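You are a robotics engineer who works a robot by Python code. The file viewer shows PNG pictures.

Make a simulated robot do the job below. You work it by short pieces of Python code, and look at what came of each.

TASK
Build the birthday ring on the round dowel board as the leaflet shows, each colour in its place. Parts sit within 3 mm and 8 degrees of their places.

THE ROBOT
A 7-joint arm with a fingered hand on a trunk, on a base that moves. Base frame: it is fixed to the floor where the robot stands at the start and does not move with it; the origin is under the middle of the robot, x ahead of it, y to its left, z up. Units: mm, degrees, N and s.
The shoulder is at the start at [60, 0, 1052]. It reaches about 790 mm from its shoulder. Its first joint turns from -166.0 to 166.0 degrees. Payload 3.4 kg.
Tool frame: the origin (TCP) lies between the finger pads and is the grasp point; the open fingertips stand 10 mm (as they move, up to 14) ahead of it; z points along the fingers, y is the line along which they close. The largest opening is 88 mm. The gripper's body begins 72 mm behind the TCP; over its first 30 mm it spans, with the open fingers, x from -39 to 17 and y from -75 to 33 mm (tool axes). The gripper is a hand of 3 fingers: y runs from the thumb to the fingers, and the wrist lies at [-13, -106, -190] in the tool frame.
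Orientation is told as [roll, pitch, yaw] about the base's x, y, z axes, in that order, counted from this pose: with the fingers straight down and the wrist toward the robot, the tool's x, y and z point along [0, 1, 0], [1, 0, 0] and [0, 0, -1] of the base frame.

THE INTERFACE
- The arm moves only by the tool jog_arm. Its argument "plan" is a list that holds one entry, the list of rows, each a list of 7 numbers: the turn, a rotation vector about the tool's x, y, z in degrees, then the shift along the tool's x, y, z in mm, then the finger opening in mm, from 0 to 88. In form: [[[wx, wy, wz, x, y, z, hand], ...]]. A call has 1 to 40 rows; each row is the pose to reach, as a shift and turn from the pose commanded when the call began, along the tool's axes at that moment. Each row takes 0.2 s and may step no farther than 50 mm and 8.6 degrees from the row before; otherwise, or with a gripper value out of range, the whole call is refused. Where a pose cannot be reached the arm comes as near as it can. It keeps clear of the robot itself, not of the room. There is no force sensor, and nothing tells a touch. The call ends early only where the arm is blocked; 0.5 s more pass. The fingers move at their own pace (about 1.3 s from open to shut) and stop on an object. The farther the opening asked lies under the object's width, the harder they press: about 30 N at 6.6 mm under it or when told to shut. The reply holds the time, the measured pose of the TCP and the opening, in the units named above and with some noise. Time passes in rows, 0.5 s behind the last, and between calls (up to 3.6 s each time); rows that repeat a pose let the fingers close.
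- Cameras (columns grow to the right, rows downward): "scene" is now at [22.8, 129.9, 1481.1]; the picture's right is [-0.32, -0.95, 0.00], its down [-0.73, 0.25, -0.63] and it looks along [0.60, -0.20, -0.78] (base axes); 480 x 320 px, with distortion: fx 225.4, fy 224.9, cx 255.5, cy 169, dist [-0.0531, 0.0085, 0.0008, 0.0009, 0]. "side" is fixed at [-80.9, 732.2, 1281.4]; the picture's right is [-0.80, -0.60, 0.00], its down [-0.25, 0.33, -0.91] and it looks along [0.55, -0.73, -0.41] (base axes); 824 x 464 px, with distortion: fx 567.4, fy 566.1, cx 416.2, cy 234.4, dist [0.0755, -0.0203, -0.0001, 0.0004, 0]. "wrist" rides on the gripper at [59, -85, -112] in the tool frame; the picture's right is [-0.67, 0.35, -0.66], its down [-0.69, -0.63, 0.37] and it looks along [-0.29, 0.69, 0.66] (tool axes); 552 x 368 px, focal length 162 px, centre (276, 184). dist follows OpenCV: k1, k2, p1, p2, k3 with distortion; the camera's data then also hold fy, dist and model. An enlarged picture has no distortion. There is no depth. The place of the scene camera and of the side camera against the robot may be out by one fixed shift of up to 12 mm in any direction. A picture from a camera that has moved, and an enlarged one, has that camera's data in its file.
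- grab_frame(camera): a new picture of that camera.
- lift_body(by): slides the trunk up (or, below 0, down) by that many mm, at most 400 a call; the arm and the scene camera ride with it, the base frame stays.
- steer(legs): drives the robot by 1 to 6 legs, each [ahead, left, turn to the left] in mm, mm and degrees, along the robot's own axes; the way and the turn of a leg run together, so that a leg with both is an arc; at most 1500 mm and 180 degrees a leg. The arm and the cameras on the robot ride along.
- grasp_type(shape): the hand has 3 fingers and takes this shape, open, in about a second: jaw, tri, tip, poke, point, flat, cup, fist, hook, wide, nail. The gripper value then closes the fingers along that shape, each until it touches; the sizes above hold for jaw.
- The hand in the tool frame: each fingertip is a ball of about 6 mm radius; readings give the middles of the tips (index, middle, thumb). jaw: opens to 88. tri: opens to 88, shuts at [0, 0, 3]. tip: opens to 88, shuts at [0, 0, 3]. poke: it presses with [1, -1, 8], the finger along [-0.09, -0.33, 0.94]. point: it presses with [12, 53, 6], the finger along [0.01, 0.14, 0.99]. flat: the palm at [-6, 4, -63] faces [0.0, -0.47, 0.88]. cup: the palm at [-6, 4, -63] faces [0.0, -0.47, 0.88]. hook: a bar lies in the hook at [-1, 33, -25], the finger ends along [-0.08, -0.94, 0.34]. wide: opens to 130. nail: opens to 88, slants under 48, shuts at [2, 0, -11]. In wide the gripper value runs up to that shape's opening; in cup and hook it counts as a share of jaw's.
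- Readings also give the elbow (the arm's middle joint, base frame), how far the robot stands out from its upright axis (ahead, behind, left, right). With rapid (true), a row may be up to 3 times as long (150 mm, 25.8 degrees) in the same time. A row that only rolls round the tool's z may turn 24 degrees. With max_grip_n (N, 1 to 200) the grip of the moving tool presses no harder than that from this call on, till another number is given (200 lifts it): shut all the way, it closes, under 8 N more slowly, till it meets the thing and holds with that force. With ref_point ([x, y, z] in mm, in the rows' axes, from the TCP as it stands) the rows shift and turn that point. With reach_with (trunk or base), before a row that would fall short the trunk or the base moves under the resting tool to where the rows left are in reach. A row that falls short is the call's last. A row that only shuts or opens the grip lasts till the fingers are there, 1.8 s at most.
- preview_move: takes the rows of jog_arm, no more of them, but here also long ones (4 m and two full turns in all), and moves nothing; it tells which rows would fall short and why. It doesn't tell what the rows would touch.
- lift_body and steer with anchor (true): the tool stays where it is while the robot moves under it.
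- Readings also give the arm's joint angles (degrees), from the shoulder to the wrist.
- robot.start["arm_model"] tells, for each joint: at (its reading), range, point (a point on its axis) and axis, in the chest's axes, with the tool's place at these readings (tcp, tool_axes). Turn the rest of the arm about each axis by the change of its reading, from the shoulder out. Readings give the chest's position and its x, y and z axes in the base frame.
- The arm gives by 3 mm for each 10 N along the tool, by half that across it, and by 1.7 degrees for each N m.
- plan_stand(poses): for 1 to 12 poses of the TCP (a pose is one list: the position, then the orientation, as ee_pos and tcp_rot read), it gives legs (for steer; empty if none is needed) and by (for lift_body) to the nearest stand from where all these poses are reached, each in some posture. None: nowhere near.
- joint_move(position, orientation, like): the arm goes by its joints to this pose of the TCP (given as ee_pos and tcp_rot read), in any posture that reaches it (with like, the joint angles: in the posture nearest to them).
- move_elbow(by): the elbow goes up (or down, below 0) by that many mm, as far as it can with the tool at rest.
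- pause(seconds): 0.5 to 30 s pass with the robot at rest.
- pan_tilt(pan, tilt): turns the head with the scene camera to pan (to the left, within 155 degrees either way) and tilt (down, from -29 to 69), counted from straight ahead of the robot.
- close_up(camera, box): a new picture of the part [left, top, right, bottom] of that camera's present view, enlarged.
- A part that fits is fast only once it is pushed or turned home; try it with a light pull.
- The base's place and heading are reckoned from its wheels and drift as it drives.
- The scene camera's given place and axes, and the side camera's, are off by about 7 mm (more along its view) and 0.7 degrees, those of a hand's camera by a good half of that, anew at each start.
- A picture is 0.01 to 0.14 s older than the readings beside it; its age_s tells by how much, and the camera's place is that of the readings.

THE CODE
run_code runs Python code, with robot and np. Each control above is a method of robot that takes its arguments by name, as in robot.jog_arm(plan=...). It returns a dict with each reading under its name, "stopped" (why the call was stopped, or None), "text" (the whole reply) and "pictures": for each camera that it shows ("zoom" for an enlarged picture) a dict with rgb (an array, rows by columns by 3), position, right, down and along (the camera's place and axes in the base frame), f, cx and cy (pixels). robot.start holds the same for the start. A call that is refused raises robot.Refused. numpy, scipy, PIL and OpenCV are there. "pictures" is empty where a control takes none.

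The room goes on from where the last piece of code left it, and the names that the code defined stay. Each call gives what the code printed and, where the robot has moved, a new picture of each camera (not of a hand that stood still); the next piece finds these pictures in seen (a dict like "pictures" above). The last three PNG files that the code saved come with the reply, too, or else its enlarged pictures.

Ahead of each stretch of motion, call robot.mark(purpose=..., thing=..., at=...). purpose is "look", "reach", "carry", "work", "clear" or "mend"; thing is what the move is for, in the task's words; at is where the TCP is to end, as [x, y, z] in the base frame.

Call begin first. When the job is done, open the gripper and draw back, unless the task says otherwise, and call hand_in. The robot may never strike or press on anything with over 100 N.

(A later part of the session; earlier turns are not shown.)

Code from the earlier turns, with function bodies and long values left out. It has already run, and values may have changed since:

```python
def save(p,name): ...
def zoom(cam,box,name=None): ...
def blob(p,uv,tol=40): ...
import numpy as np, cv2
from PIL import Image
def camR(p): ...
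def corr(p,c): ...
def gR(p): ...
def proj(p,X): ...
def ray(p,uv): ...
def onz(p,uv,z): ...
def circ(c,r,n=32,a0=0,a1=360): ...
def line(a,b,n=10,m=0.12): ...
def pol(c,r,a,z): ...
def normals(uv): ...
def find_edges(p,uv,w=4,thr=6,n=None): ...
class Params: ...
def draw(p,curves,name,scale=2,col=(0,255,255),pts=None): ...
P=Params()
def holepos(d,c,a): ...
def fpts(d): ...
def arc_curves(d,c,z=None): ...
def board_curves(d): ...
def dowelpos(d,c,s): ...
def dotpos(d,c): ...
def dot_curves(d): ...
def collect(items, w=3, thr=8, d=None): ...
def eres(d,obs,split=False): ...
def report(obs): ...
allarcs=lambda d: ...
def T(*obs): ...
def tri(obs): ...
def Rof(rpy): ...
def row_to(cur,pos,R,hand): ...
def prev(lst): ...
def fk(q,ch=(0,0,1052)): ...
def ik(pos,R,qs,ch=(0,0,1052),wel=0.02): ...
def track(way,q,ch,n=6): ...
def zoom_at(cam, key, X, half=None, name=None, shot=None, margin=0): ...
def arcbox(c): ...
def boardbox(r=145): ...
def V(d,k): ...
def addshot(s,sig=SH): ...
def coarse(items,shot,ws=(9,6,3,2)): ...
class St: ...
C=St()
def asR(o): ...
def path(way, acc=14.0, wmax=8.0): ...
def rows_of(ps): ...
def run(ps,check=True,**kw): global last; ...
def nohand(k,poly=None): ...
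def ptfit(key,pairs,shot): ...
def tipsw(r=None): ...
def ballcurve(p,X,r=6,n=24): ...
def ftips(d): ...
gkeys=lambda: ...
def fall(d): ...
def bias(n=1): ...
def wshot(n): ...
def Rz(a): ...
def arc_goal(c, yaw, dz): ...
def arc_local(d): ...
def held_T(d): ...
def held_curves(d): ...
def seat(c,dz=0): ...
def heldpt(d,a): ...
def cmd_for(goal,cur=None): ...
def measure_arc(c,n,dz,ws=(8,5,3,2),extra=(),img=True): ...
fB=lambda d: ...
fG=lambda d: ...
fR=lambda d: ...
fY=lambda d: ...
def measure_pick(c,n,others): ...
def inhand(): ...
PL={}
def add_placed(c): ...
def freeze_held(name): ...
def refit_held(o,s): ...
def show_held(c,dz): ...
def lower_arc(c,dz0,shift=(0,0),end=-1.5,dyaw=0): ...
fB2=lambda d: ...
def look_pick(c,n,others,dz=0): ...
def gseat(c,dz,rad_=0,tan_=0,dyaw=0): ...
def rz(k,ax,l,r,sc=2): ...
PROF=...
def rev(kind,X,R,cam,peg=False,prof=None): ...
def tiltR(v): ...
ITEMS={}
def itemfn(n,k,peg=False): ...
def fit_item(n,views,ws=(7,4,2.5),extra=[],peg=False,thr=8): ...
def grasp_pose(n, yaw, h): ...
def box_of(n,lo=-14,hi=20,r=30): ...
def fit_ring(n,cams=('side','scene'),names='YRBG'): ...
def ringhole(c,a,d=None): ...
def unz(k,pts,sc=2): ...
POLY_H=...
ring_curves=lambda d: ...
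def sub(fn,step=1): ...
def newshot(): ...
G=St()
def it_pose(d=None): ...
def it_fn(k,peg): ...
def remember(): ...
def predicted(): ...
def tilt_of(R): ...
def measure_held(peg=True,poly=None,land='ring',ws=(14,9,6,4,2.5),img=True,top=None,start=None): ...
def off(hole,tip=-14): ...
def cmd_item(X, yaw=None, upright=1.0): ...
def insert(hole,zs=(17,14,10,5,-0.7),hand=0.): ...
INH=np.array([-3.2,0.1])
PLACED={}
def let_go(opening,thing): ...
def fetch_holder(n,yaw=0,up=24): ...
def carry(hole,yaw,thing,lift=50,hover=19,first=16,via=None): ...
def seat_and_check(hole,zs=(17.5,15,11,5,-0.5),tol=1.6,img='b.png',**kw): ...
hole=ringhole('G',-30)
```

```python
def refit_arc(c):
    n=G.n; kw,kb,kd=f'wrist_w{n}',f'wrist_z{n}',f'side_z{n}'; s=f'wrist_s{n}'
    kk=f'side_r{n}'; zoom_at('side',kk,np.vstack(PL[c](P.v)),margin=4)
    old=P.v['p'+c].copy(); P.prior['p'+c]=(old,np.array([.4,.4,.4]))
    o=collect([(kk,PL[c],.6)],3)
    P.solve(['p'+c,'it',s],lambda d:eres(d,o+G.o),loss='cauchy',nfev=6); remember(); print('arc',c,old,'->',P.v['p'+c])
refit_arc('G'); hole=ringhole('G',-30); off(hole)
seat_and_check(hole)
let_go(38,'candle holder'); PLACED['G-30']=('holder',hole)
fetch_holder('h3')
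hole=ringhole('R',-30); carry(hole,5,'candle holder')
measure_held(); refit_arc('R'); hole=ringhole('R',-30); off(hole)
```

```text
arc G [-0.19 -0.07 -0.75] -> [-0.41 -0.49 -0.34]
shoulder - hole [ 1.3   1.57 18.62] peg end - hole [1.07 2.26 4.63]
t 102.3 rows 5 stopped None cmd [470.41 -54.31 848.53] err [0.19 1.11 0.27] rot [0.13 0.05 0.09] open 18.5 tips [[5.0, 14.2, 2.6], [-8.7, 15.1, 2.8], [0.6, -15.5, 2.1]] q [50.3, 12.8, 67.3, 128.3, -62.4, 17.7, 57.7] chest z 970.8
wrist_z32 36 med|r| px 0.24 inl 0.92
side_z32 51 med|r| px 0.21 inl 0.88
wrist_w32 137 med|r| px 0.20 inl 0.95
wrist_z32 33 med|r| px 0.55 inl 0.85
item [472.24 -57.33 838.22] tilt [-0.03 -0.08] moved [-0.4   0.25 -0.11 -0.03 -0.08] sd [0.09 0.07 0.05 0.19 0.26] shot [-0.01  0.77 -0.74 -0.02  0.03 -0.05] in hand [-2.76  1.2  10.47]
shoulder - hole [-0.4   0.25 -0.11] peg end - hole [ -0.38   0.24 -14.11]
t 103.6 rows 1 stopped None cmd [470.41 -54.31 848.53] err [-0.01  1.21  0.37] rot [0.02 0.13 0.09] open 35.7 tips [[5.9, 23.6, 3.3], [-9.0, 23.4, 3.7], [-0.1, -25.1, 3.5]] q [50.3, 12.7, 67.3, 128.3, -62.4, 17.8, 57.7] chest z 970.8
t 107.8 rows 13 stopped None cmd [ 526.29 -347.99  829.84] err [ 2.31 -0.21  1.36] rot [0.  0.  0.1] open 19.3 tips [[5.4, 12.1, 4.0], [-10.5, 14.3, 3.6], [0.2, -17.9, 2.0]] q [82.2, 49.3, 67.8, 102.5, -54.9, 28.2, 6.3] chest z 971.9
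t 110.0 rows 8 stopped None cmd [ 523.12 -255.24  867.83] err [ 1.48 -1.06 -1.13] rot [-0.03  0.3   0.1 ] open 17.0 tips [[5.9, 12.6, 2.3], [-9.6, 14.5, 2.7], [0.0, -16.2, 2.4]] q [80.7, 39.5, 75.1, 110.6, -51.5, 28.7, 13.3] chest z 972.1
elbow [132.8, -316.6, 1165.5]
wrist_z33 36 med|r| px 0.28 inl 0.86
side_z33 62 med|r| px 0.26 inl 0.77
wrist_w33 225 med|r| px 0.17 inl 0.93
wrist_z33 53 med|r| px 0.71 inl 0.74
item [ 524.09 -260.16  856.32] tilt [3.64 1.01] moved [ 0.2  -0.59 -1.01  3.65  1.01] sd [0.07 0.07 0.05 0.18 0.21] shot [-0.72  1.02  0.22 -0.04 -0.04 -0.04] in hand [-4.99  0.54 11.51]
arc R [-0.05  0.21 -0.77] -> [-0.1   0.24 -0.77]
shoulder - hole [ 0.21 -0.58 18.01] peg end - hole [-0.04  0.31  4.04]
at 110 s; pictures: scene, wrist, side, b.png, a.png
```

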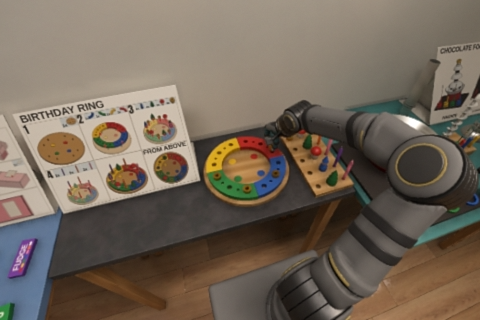

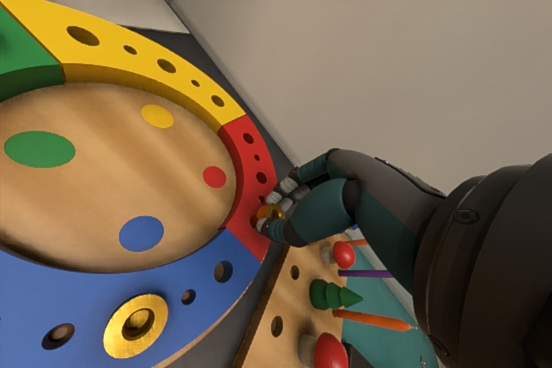

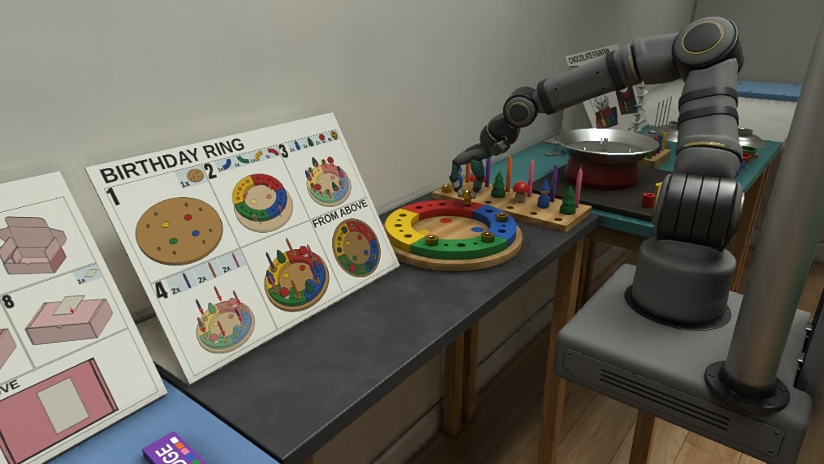

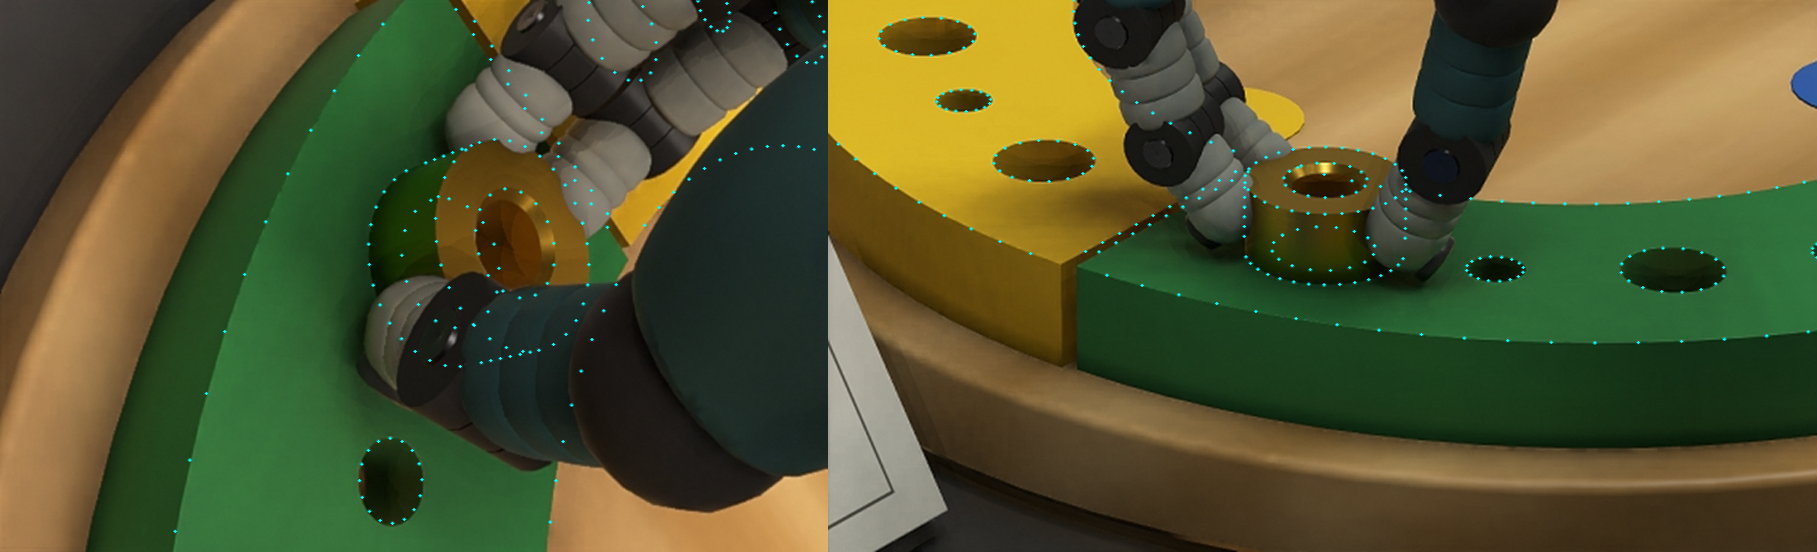

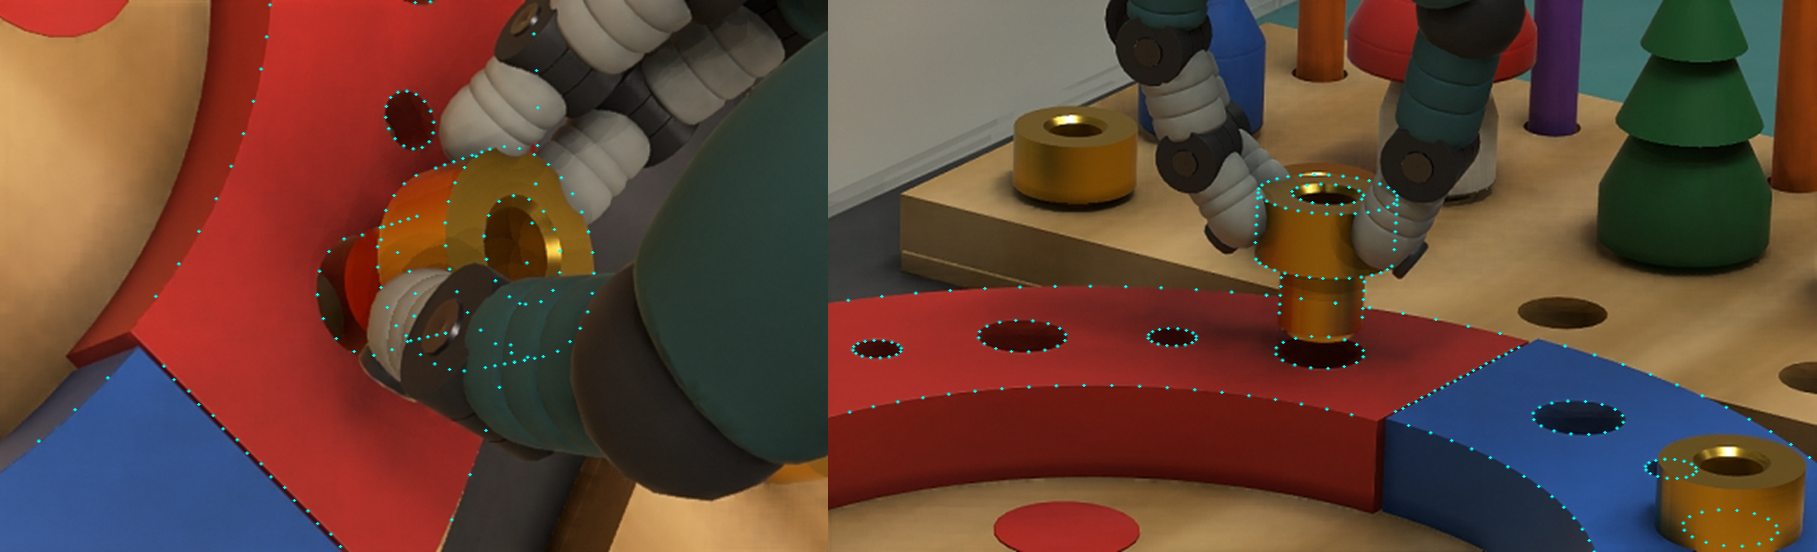

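```python
seat_and_check(hole,zs=(16.5,14,10,5,-0.5))
let_go(38,'candle holder'); PLACED['R-30']=('holder',hole)
fetch_holder('h4')
hole=ringhole('Y',0); carry(hole,0,'candle holder')
measure_held(); refit_arc('Y'); hole=ringhole('Y',0); off(hole)
```

```text
t 111.5 rows 5 stopped None cmd [ 522.71 -253.94  848.97] err [ 0.49 -0.16 -0.47] rot [ 0.23  0.01 -0.02] open 16.0 tips [[5.9, 12.3, 2.9], [-9.0, 14.4, 3.1], [0.6, -16.1, 1.9]] q [76.5, 34.9, 68.8, 114.0, -56.3, 22.1, 19.1] chest z 972.1
wrist_z34 36 med|r| px 0.27 inl 0.92
side_z34 47 med|r| px 0.23 inl 0.91
wrist_w34 177 med|r| px 0.19 inl 0.94
wrist_z34 35 med|r| px 1.04 inl 0.49
item [ 523.11 -260.01  838.44] tilt [-0.9   0.03] moved [-0.74 -0.46  0.11 -0.9   0.03] sd [0.09 0.08 0.05 0.21 0.29] shot [-1.   -2.02  0.1   0.04 -0.04 -0.02] in hand [-5.38 -0.26 10.9 ]
shoulder - hole [-0.74 -0.46  0.11] peg end - hole [ -0.75  -0.68 -13.89]
t 112.8 rows 1 stopped None cmd [ 522.71 -253.94  848.97] err [ 0.39  0.04 -0.67] rot [ 0.23  0.01 -0.02] open 36.1 tips [[5.7, 25.2, 4.5], [-8.8, 24.9, 4.2], [0.6, -25.6, 2.9]] q [76.5, 34.8, 68.7, 114.0, -56.4, 22.1, 19.2] chest z 972.1
t 116.2 rows 9 stopped None cmd [ 582.31 -348.68  829.76] err [ 0.99 -0.32 -0.86] rot [-0.1  0.2  0. ] open 16.1 tips [[5.4, 11.4, 2.8], [-11.2, 14.9, 3.0], [0.1, -16.1, 3.3]] q [69.5, 55.9, 63.5, 87.3, -55.5, 33.3, 5.2] chest z 972.4
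t 119.6 rows 12 stopped None cmd [574.07 -80.84 867.83] err [0.33 0.04 1.07] rot [-0.1  0.2  0. ] open 16.4 tips [[5.2, 12.0, 2.6], [-9.0, 13.5, 2.7], [-0.3, -16.1, 2.1]] q [37.6, 33.0, 56.4, 102.4, -64.6, 33.4, 54.0] chest z 972.3
elbow [214.7, -224.8, 1180.5]
wrist_z35 28 med|r| px 0.25 inl 0.96
side_z35 59 med|r| px 0.24 inl 0.88
wrist_w35 150 med|r| px 0.22 inl 0.94
wrist_z35 45 med|r| px 0.74 inl 0.78
item [573.73 -85.27 858.75] tilt [0.99 0.31] moved [-0.71 -0.05  1.42  0.99  0.31] sd [0.1  0.09 0.06 0.16 0.19] shot [-0.9   0.15  0.21  0.04 -0.05  0.03] in hand [-4.44 -0.34  9.08]
arc Y [ 0.53  0.23 -0.02] -> [ 0.5   0.21 -0.11]
shoulder - hole [-0.69 -0.02 20.43] peg end - hole [-0.77  0.22  6.43]
at 120 s; pictures: scene, wrist, side, b.png, a.png
```

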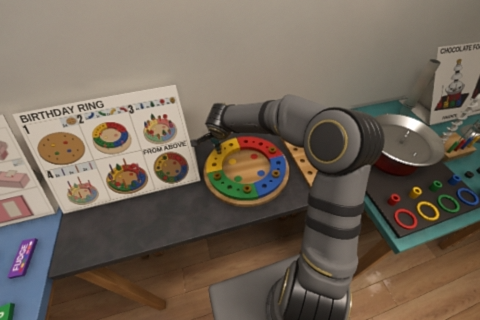

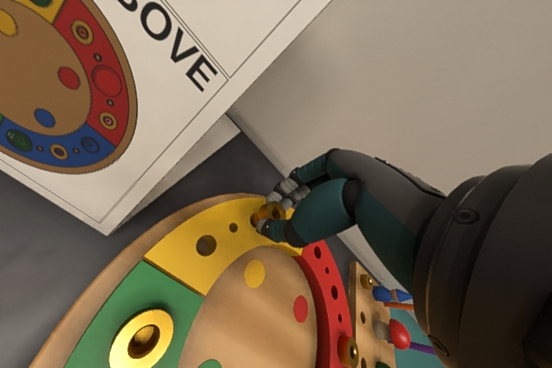

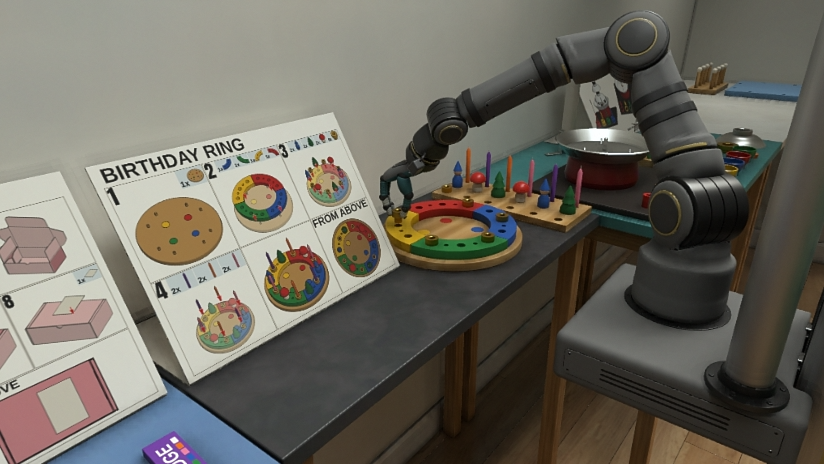

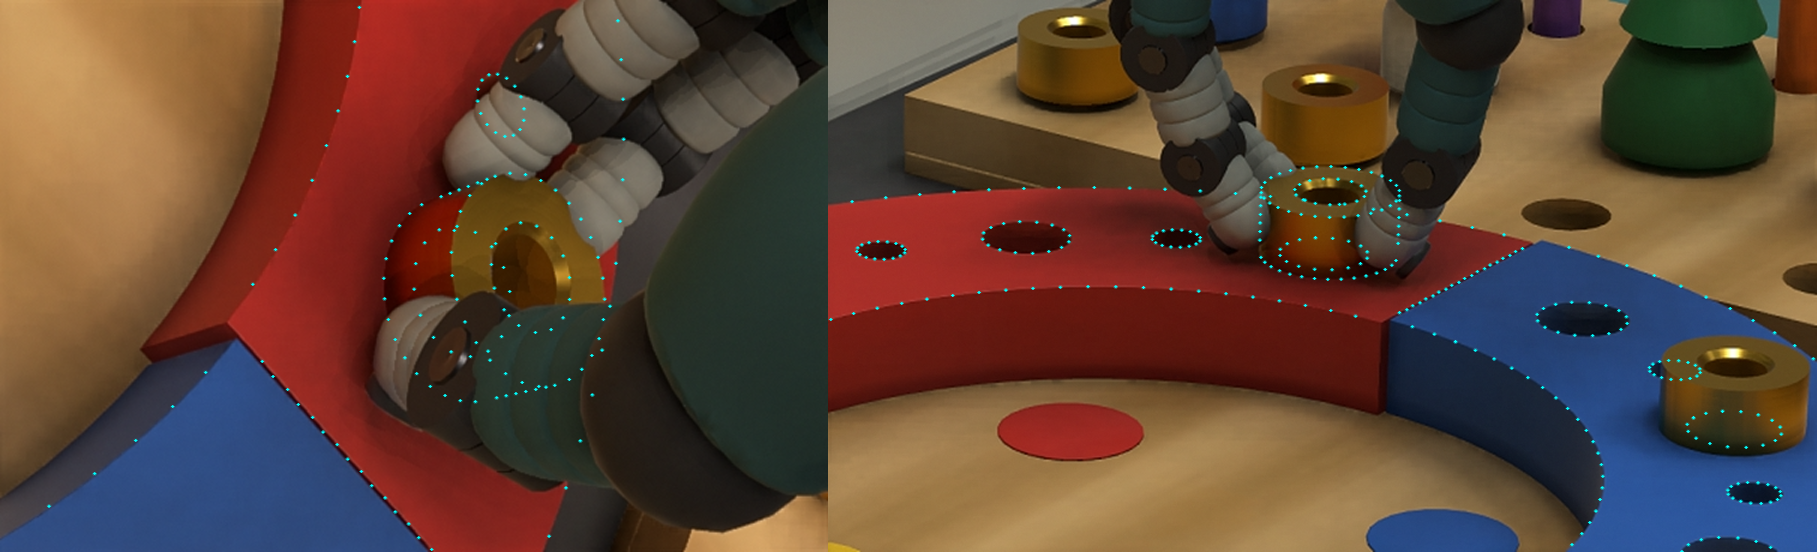

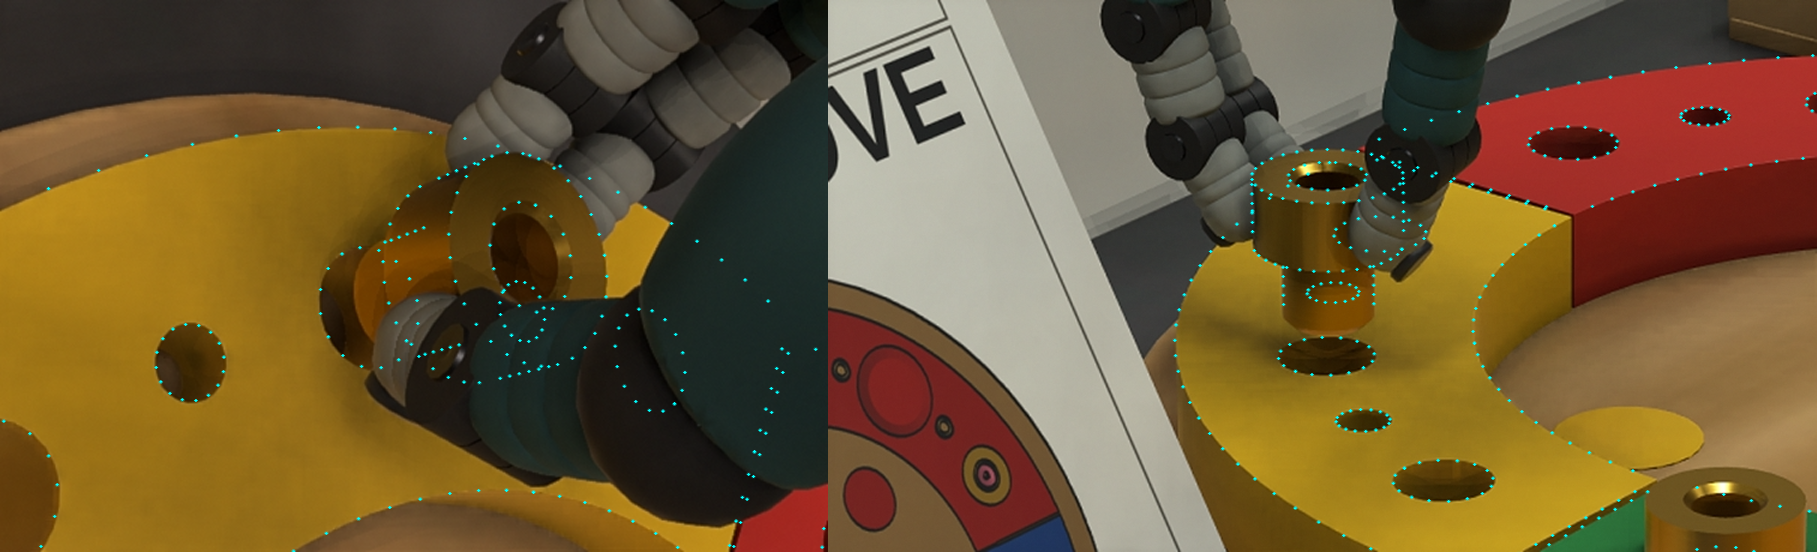

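```python
seat_and_check(hole,zs=(18,14.5,10,5,0),tol=1.8)
let_go(38,'candle holder'); PLACED['Y0']=('holder',hole)
fetch_holder('h5')
hole=ringhole('R',30); carry(hole,0,'candle holder')
measure_held(); refit_arc('R'); hole=ringhole('R',30); off(hole)
```

```text
t 121.0 rows 5 stopped None cmd [574.71 -80.66 847.33] err [-1.11  0.06  0.87] rot [ 0.1   0.01 -0.  ] open 16.4 tips [[5.2, 12.0, 2.6], [-9.0, 13.5, 2.7], [-0.3, -16.1, 2.1]] q [34.2, 33.6, 52.2, 103.9, -69.4, 31.1, 59.2] chest z 972.3
wrist_z36 25 med|r| px 0.48 inl 0.96
side_z36 46 med|r| px 0.36 inl 0.85
wrist_w36 143 med|r| px 0.23 inl 0.97
wrist_z36 43 med|r| px 0.69 inl 0.60
item [573.77 -85.46 838.99] tilt [ 0.33 -0.54] moved [-0.64 -0.22  0.66  0.33 -0.54] sd [0.12 0.09 0.07 0.23 0.32] shot [ 0.38 -0.79  0.75 -0.   -0.01  0.09] in hand [-4.66 -0.99  8.41]
shoulder - hole [-0.64 -0.22  0.66] peg end - hole [ -0.51  -0.14 -13.34]
t 122.8 rows 1 stopped None cmd [574.71 -80.66 847.33] err [-0.61  0.16  0.77] rot [ 0.1   0.01 -0.  ] open 34.6 tips [[5.4, 23.1, 2.2], [-10.0, 23.0, 3.1], [-0.1, -19.6, 2.0]] q [34.1, 33.7, 52.2, 103.7, -69.4, 31.2, 59.1] chest z 972.3
t 127.2 rows 13 stopped None cmd [ 640.41 -347.78  829.7 ] err [-0.11 -1.42  1.2 ] rot [-0.1  0.1  0.1] open 17.2 tips [[5.2, 14.1, 3.1], [-9.1, 14.0, 3.7], [1.3, -15.7, 2.2]] q [56.6, 63.3, 60.8, 68.0, -53.6, 39.3, 0.1] chest z 972.0
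t 129.8 rows 10 stopped None cmd [ 599.75 -183.01  867.83] err [0.45 0.31 0.77] rot [-0.2 -0.   0.1] open 17.8 tips [[5.0, 13.6, 2.5], [-9.2, 13.1, 2.9], [1.4, -16.5, 2.9]] q [50.6, 40.4, 59.4, 95.7, -59.4, 32.6, 33.9] chest z 972.3
elbow [205.5, -270.8, 1160.1]
wrist_z37 36 med|r| px 0.30 inl 0.92
side_z37 64 med|r| px 0.19 inl 0.88
wrist_w37 164 med|r| px 0.21 inl 0.94
wrist_z37 50 med|r| px 0.49 inl 0.62
item [ 599.48 -185.18  857.32] tilt [ 1.47 -0.07] moved [-0.66  2.23 -0.01  1.47 -0.07] sd [0.07 0.08 0.05 0.16 0.18] shot [-1.09  0.64  0.73 -0.05 -0.02  0.07] in hand [-2.17 -0.27 10.51]
arc R [-0.1   0.24 -0.77] -> [-0.16  0.13 -1.01]
shoulder - hole [-0.71  2.37 18.95] peg end - hole [-0.69  2.72  4.95]
at 130 s; pictures: scene, wrist, side, b.png, a.png
```

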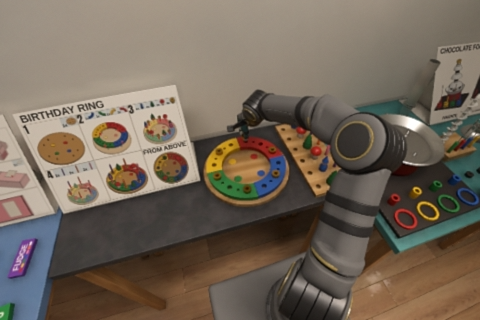

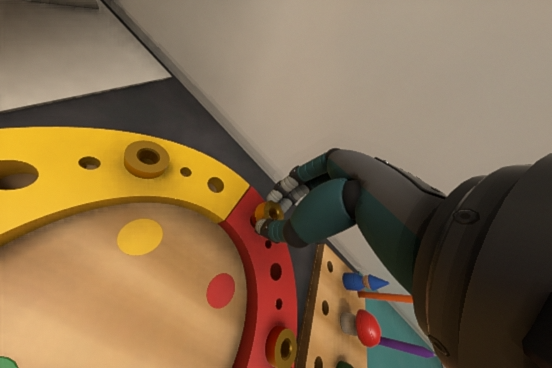

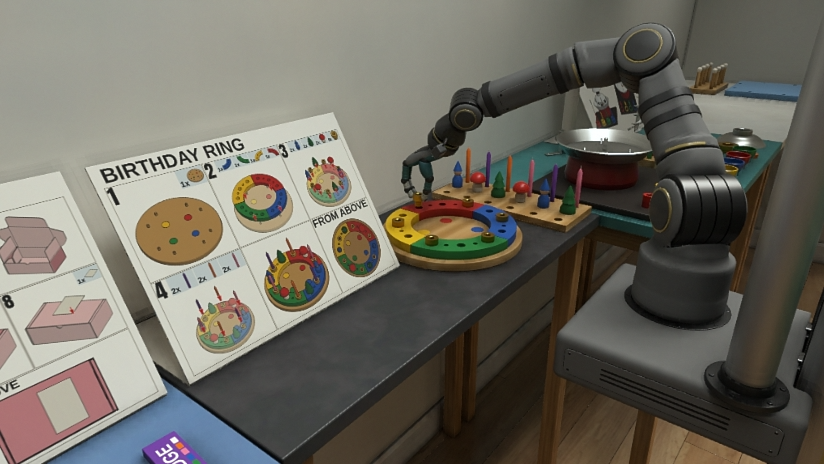

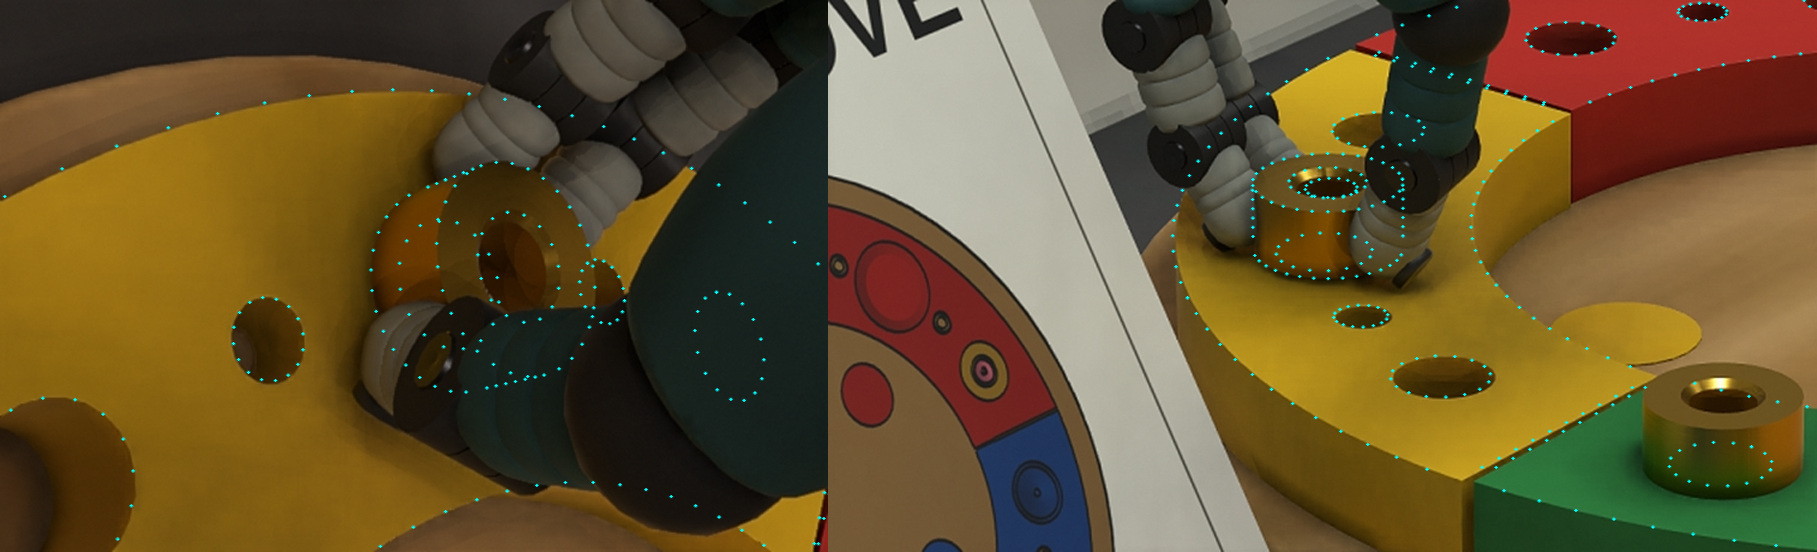

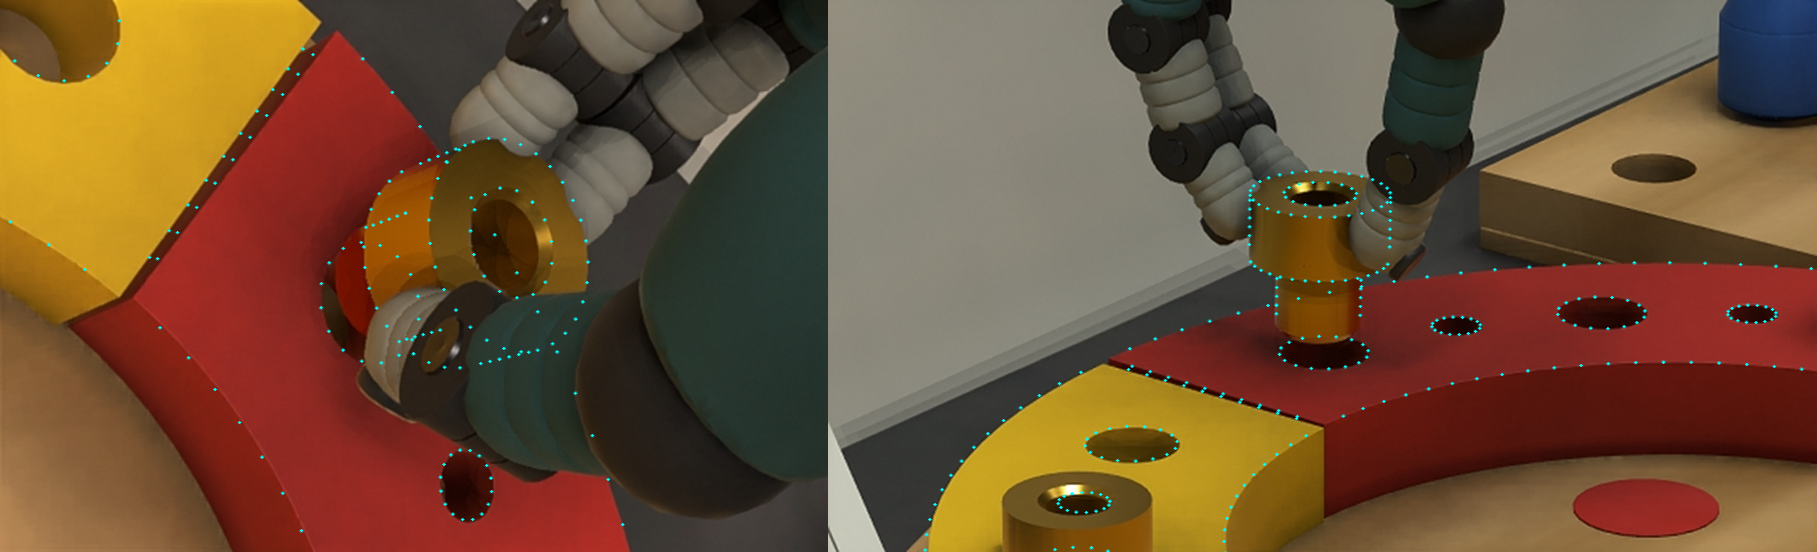

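```python
seat_and_check(hole,zs=(17.5,15,11,5,-0.5))
PLACED['R30']=('holder',hole)
p=V(P.v,'side_p24'); tp,tR=np.array([355.94,-349.31,851.74]),Rof([0,0,0])
def bp(uv,x):
    o,dd=ray(p,(np.array(uv)+.5)/2-.5); o=tR.T@(o-tp); dd=tR.T@dd; return o+dd*(x-o[0])/dd[0]
for nme,uv,x in [('itip',(678,465),5),('dip',(625,408),11),('pip',(618,293),13),('mcp',(700,97),11),('ttip',(955,518),0),('tip',(987,447),7),('tmcp',(1030,285),0),('tbase',(980,75),0),('palm under',(830,120),0),('palm under2',(1100,65),0),('palm3',(1200,28),0)]:
    print(nme,bp(uv,x))
zoom_at('side','side_tmp',[C.p+[0,0,130],C.p-[0,0,15]],margin=10); 
def toolgrid(x=0): return [C.p+np.array([[x,y,z] for y in range(-100,61,20) for z in range(-120,1,20)])@C.R.T]
draw(V(P.v,'side_tmp'),toolgrid(),'c.png')
draw(V(P.v,'side_h22'),[np.array([422.14,-80.06,845.24])+np.array([[x,35,z] for x in range(-40,41,10) for z in range(-100,1,10)])@Rof([0,0,134]).T],'a.png');
```

```text
t 131.1 rows 5 stopped None cmd [ 600.48 -185.11  848.32] err [ 0.12 -0.19 -0.52] rot [0.25 0.12 0.1 ] open 17.9 tips [[5.0, 13.6, 2.5], [-9.2, 13.1, 2.9], [1.4, -16.5, 2.9]] q [48.1, 41.3, 55.8, 96.1, -62.1, 30.7, 36.2] chest z 972.3
wrist_z38 37 med|r| px 0.18 inl 0.92
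side_z38 49 med|r| px 0.15 inl 0.98
wrist_w38 137 med|r| px 0.16 inl 0.97
wrist_z38 45 med|r| px 0.78 inl 0.64
item [ 600.54 -187.71  838.03] tilt [-0.11  0.05] moved [ 0.27 -0.08 -0.3  -0.11  0.05] sd [0.09 0.08 0.05 0.19 0.25] shot [-0.25  0.03  0.17 -0.08 -0.    0.16] in hand [-2.34  0.08 10.35]
shoulder - hole [ 0.27 -0.08 -0.3 ] peg end - hole [  0.25  -0.11 -14.3 ]
itip [ 5.   24.13  2.38]
dip [11.   32.52 -8.33]
pip [ 13.    34.98 -29.92]
mcp [ 11.    24.15 -67.54]
ttip [  0.   -25.75   2.17]
tip [  7.   -32.65 -14.79]
tmcp [  0.   -34.13 -42.55]
tbase [  0.   -21.04 -77.44]
palm under [  0.     4.76 -64.33]
palm under2 [  0.   -41.6  -83.18]
palm3 [  0.   -57.75 -92.69]
at 131 s; pictures: scene, wrist, side, b.png, c.png, a.png
```

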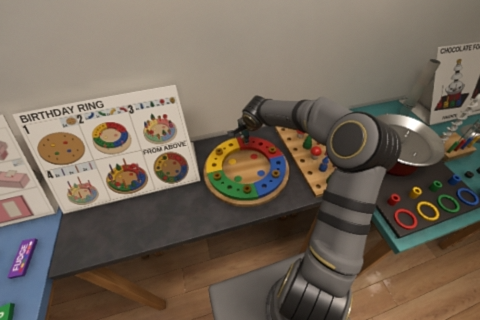

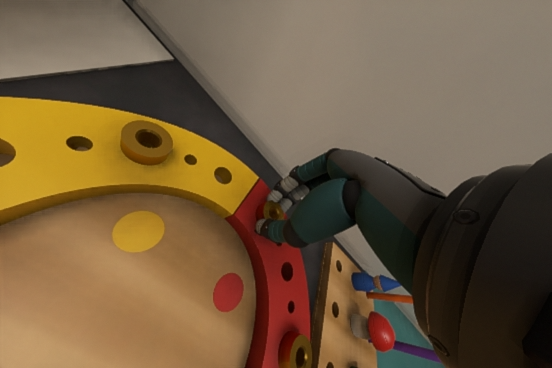

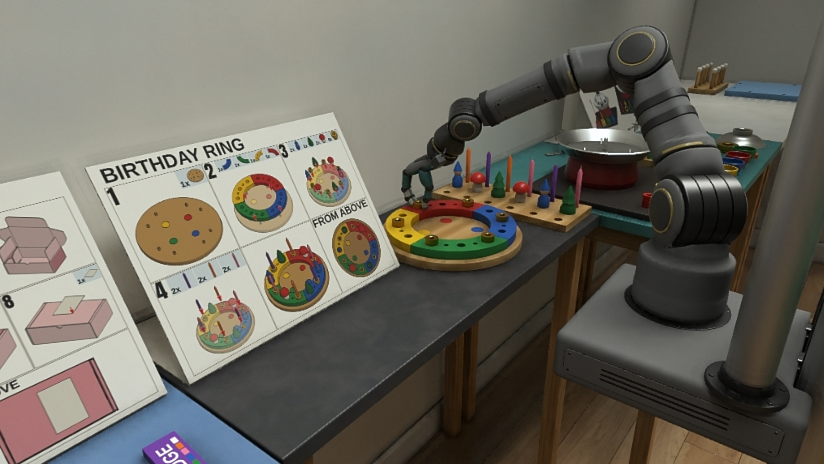

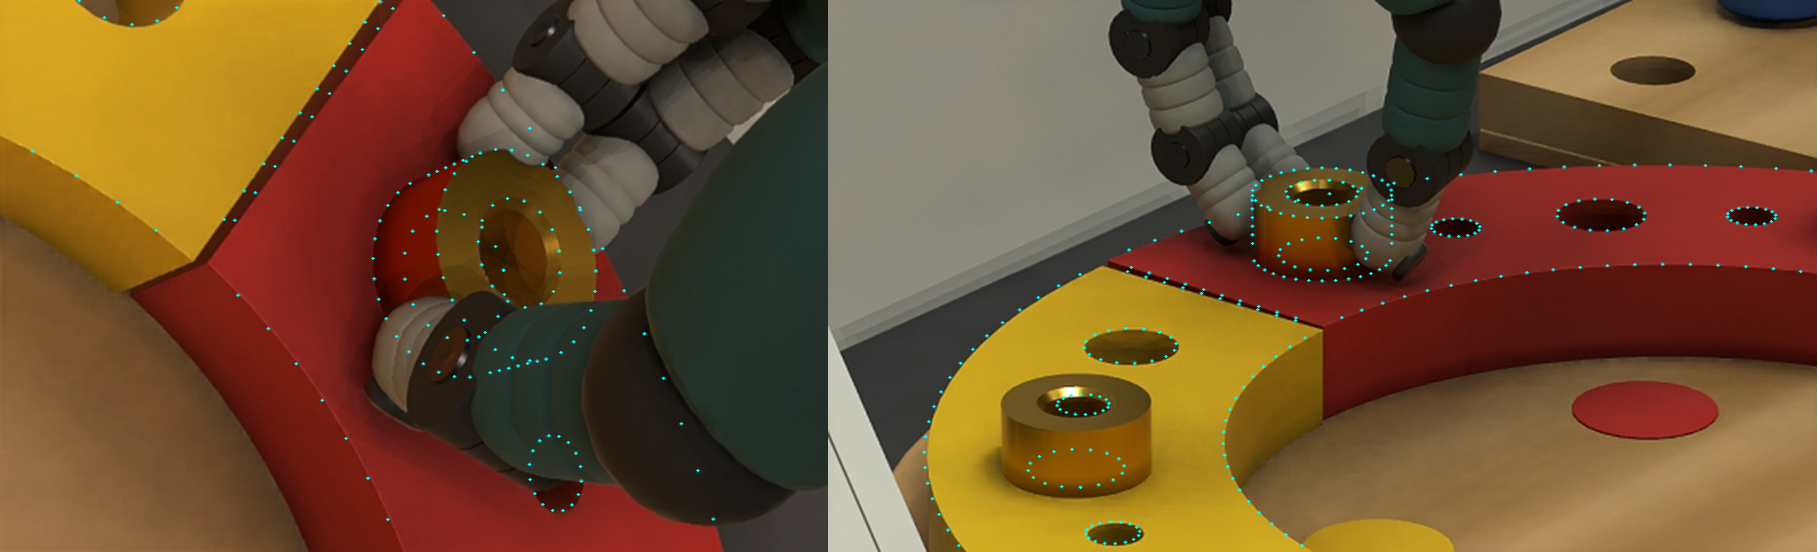

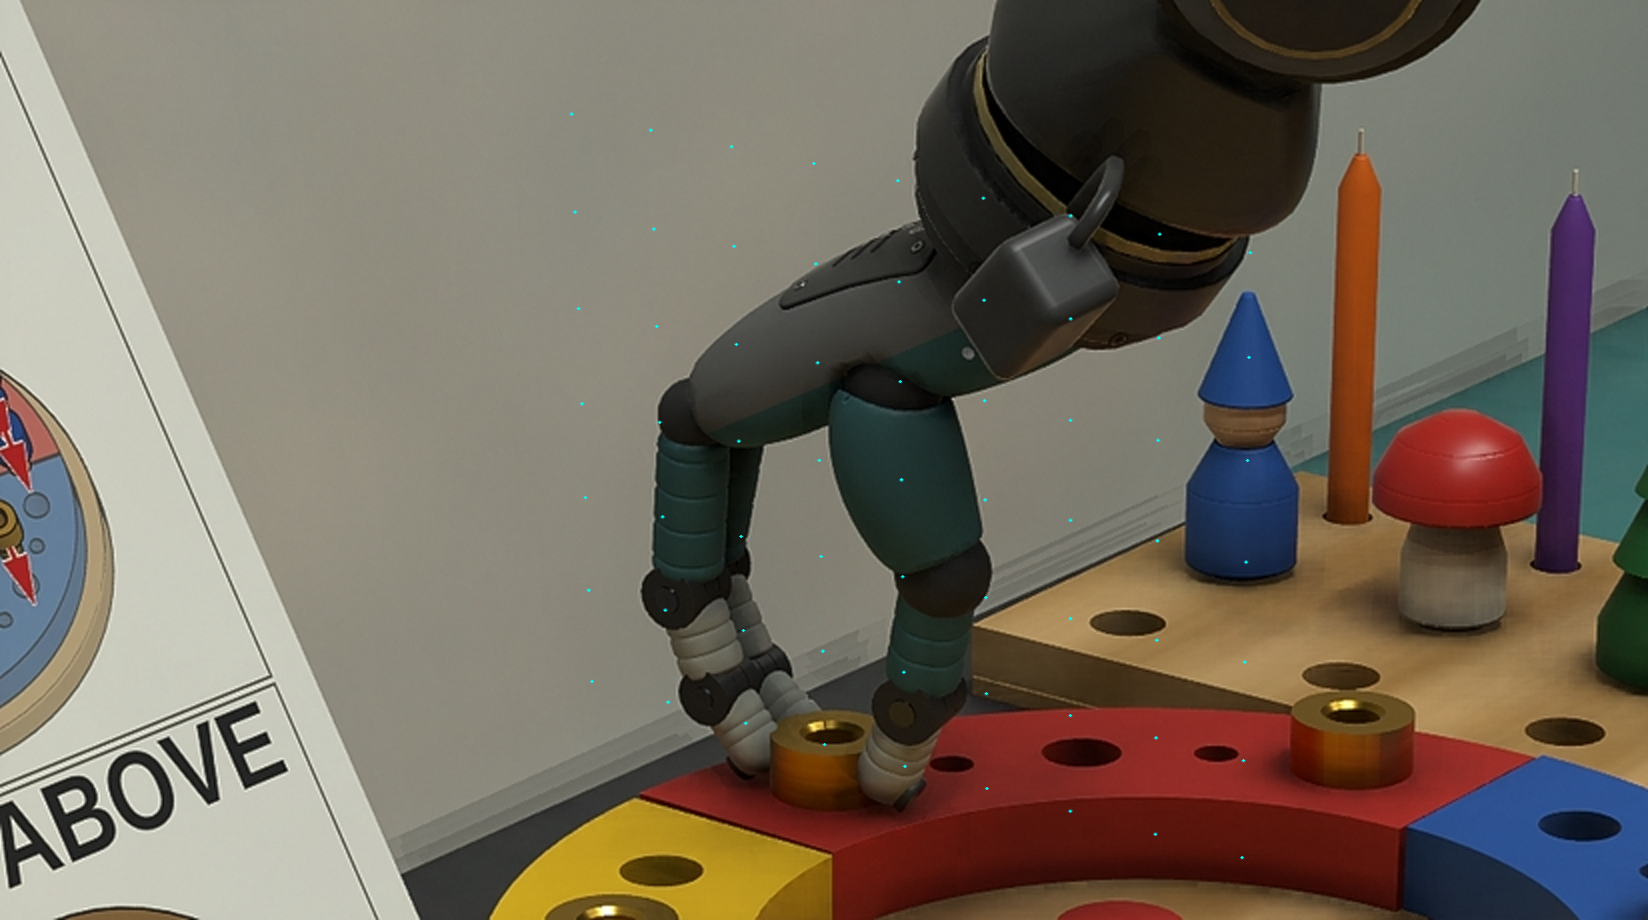

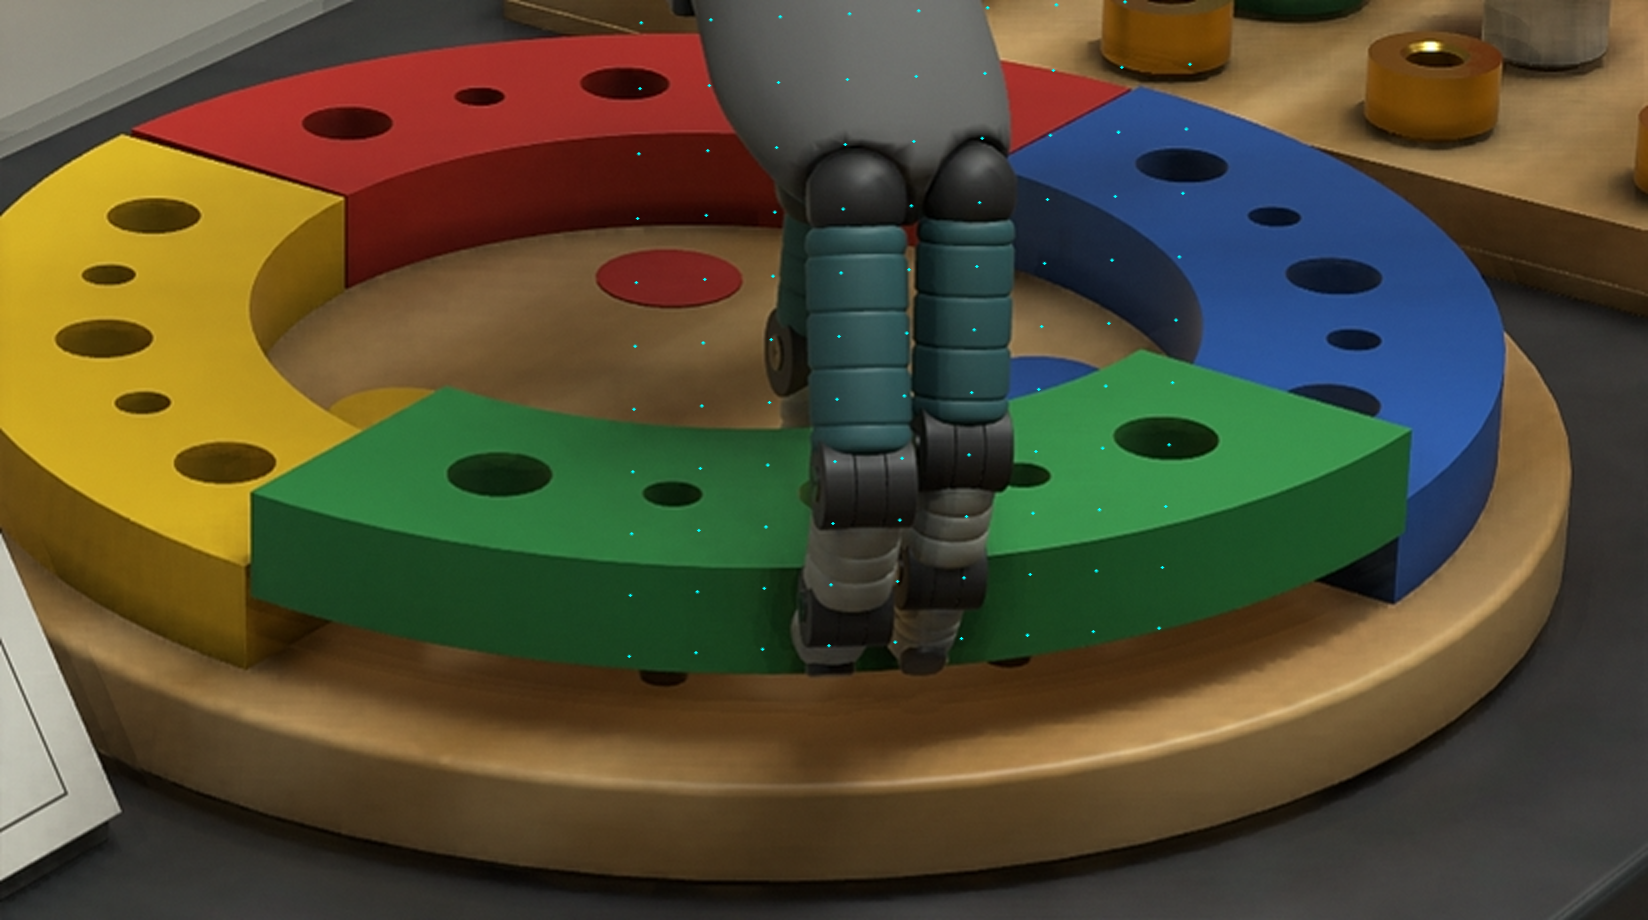

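```python
def hand_spheres(op):
    s=(op-38)/2; ch=[]
    for x0,x1 in((5,7),(-9.5,-11.5)):
        ch.append([(x0,24.7+s,2.5,5.6),(x0,32.5+.92*s,-8.3,6.3),(x1,35+.6*s,-30,7.8),(x1,24,-67.5,8)])
    ch.append([(0,-25.5-s,2.2,7.2),(0,-32.6-.8*s,-14.8,9),(0,-34-.5*s,-42.5,9.5),(0,-27.5-.25*s,-60,14.5),(0,-21,-77,13)])
    for x in(-22,-10,4): ch.append([(x*.7,18,-74,11),(x,0,-79,15),(x,-40,-99,17)])
    ch.append([(-13,-60,-128,40),(-13,-106,-190,48)]); ch.append([(59,-85,-115,17),(62,-95,-128,20)])
    out=[]
    for c in ch:
        c=np.array(c,float)
        for a,b in zip(c[:-1],c[1:]): out+=[a+(b-a)*t for t in np.linspace(0,1,7)]
    return np.array(out)
SOL={'holder':[(12.5,0),(12.5,12),(0,12)],'tree':[(17,0),(17,10),(11,22),(14.3,24),(8,38),(10.3,40),(1.5,60)],'gnome':[(13,0),(13,18),(7,29),(9.5,33),(10.6,39.5),(1.7,63.5)],
'mush':[(11.6,0),(11.6,14),(9,26),(19,26.5),(19,30.5),(14.7,39.5),(3,46.5)],'candle':[(4.6,0),(4.6,91),(1.7,98.5),(.7,104.5)]}
SOLP={k:np.vstack([np.linspace(a,b,12) for a,b in zip(v[:-1],v[1:])]) for k,v in SOL.items()}
def clearance(p,R,op,things,extra=None):
    S=hand_spheres(op); Cn=S[:,:3]@R.T+p; rr=S[:,3]
    if extra is not None: Cn=np.vstack([Cn,extra[:,:3]]); rr=np.r_[rr,extra[:,3]]
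    best=(1e9,None)
    for nme,(kind,X) in things.items():
        rz_=np.stack([np.linalg.norm(Cn[:,:2]-X[:2],axis=1),Cn[:,2]-X[2]],1)
        dd=(np.linalg.norm(rz_[:,None]-SOLP[kind][None],axis=2).min(1)-rr).min()
        if dd<best[0]: best=(dd,nme)
    w=(700-Cn[:,0]-rr).min()
    if w<best[0]: best=(w,'wall')
    m=Cn[:,1]+rr>-5
    if m.any():
        q=Cn[m]; dl=((503+0.59*(q[:,2]-803)-q[:,0])*0.861); dy=np.maximum(-2-q[:,1],0); w=(np.where(dl>0,np.hypot(dl,dy),dy)-rr[m]).min()
        if w<best[0]: best=(w,'leaflet')
    return best
TRAY={n:(ITEMS[n],P.v[n][:3]) for n in ITEMS if n[0]!='h'}
GH={'tree':7.3,'gnome':11,'mush':27.2}; GO={'tree':45,'gnome':38,'mush':49}
left=dict(TRAY)
for n in ['f0','f1','f2','f3','f4','f5']:
    kind=ITEMS[n]; left.pop(n); row=[]
    for yaw in range(-50,41,10):
        t=grasp_pose(n,yaw,GH[kind]); c=min([clearance(t+[0,0,z],Rof([0,0,yaw]),GO[kind],left) for z in(0,8,16,24,32)],key=lambda a:a[0]); row.append(f'{yaw}:{c[0]:.0f}{c[1]}')
    print(n,kind,row)
for c,a,kind in[('R',0,'mush'),('B',30,'gnome'),('B',-30,'tree'),('Y',-30,'tree'),('Y',30,'gnome'),('G',0,'mush')]:
    h=ringhole(c,a); row=[]
    for yaw in range(-50,51,10):
        R=Rof([0,0,yaw]); t=h+[0,0,GH[kind]+3]-R@[INH[0],INH[1],0]; cc=clearance(t,R,GO[kind]+8,PLACED); wr=np.linalg.norm(t+R@[-13,-106,-190]-[70,-151,971]); row.append(f'{yaw}:{cc[0]:.0f}/{wr:.0f}')
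    print(c,a,kind,row)
```

```text
f0 tree ['-50:9c0', '-40:9f1', '-30:4f1', '-20:1f1', '-10:1f1', '0:3f1', '10:1f1', '20:1f1', '30:5f1', '40:2c0']
f1 gnome ['-50:9f2', '-40:4f2', '-30:-0f2', '-20:-3f2', '-10:-3f2', '0:-1f2', '10:-3f2', '20:-2f2', '30:1f2', '40:5c1']
f2 mush ['-50:9c2', '-40:12f3', '-30:7f3', '-20:3f3', '-10:2f3', '0:4f3', '10:2f3', '20:4f3', '30:8f3', '40:14f3']
f3 tree ['-50:8f4', '-40:2f4', '-30:-3f4', '-20:-6f4', '-10:-7f4', '0:-5f4', '10:-7f4', '20:-5f4', '30:-2f4', '40:2c3']
f4 mush ['-50:9c4', '-40:12f5', '-30:6f5', '-20:3f5', '-10:2f5', '0:4f5', '10:2f5', '20:4f5', '30:8f5', '40:14f5']
f5 gnome ['-50:9c5', '-40:13c5', '-30:14c5', '-20:14c5', '-10:12c5', '0:12c5', '10:11c5', '20:10c5', '30:8c5', '40:6c5']
R 0 mush ['-50:35/435', '-40:39/424', '-30:33/416', '-20:28/412', '-10:23/412', '0:18/416', '10:14/423', '20:11/434', '30:10/448', '40:10/463', '50:12/481']
B 30 gnome ['-50:9/334', '-40:6/324', '-30:4/318', '-20:4/316', '-10:3/319', '0:5/325', '10:4/335', '20:4/348', '30:7/364', '40:11/381', '50:16/399']
B -30 tree ['-50:-1/264', '-40:1/250', '-30:6/240', '-20:11/234', '-10:18/233', '0:24/235', '10:29/242', '20:28/253', '30:22/267', '40:16/283', '50:10/301']
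Y -30 tree ['-50:-0/469', '-40:2/455', '-30:7/444', '-20:13/435', '-10:19/431', '0:25/430', '10:31/433', '20:36/441', '30:31/451', '40:25/464', '50:18/480']
Y 30 gnome ['-50:4/424', '-40:4/407', '-30:5/393', '-20:4/381', '-10:5/373', '0:5/369', '10:4/368', '20:6/372', '30:10/379', '40:14/390', '50:19/404']
G 0 mush ['-50:33/325', '-40:30/309', '-30:25/295', '-20:20/283', '-10:16/275', '0:13/270', '10:12/270', '20:12/274', '30:12/282', '40:12/294', '50:11/308']
at 131 s; pictures: none, as the robot has not moved
```

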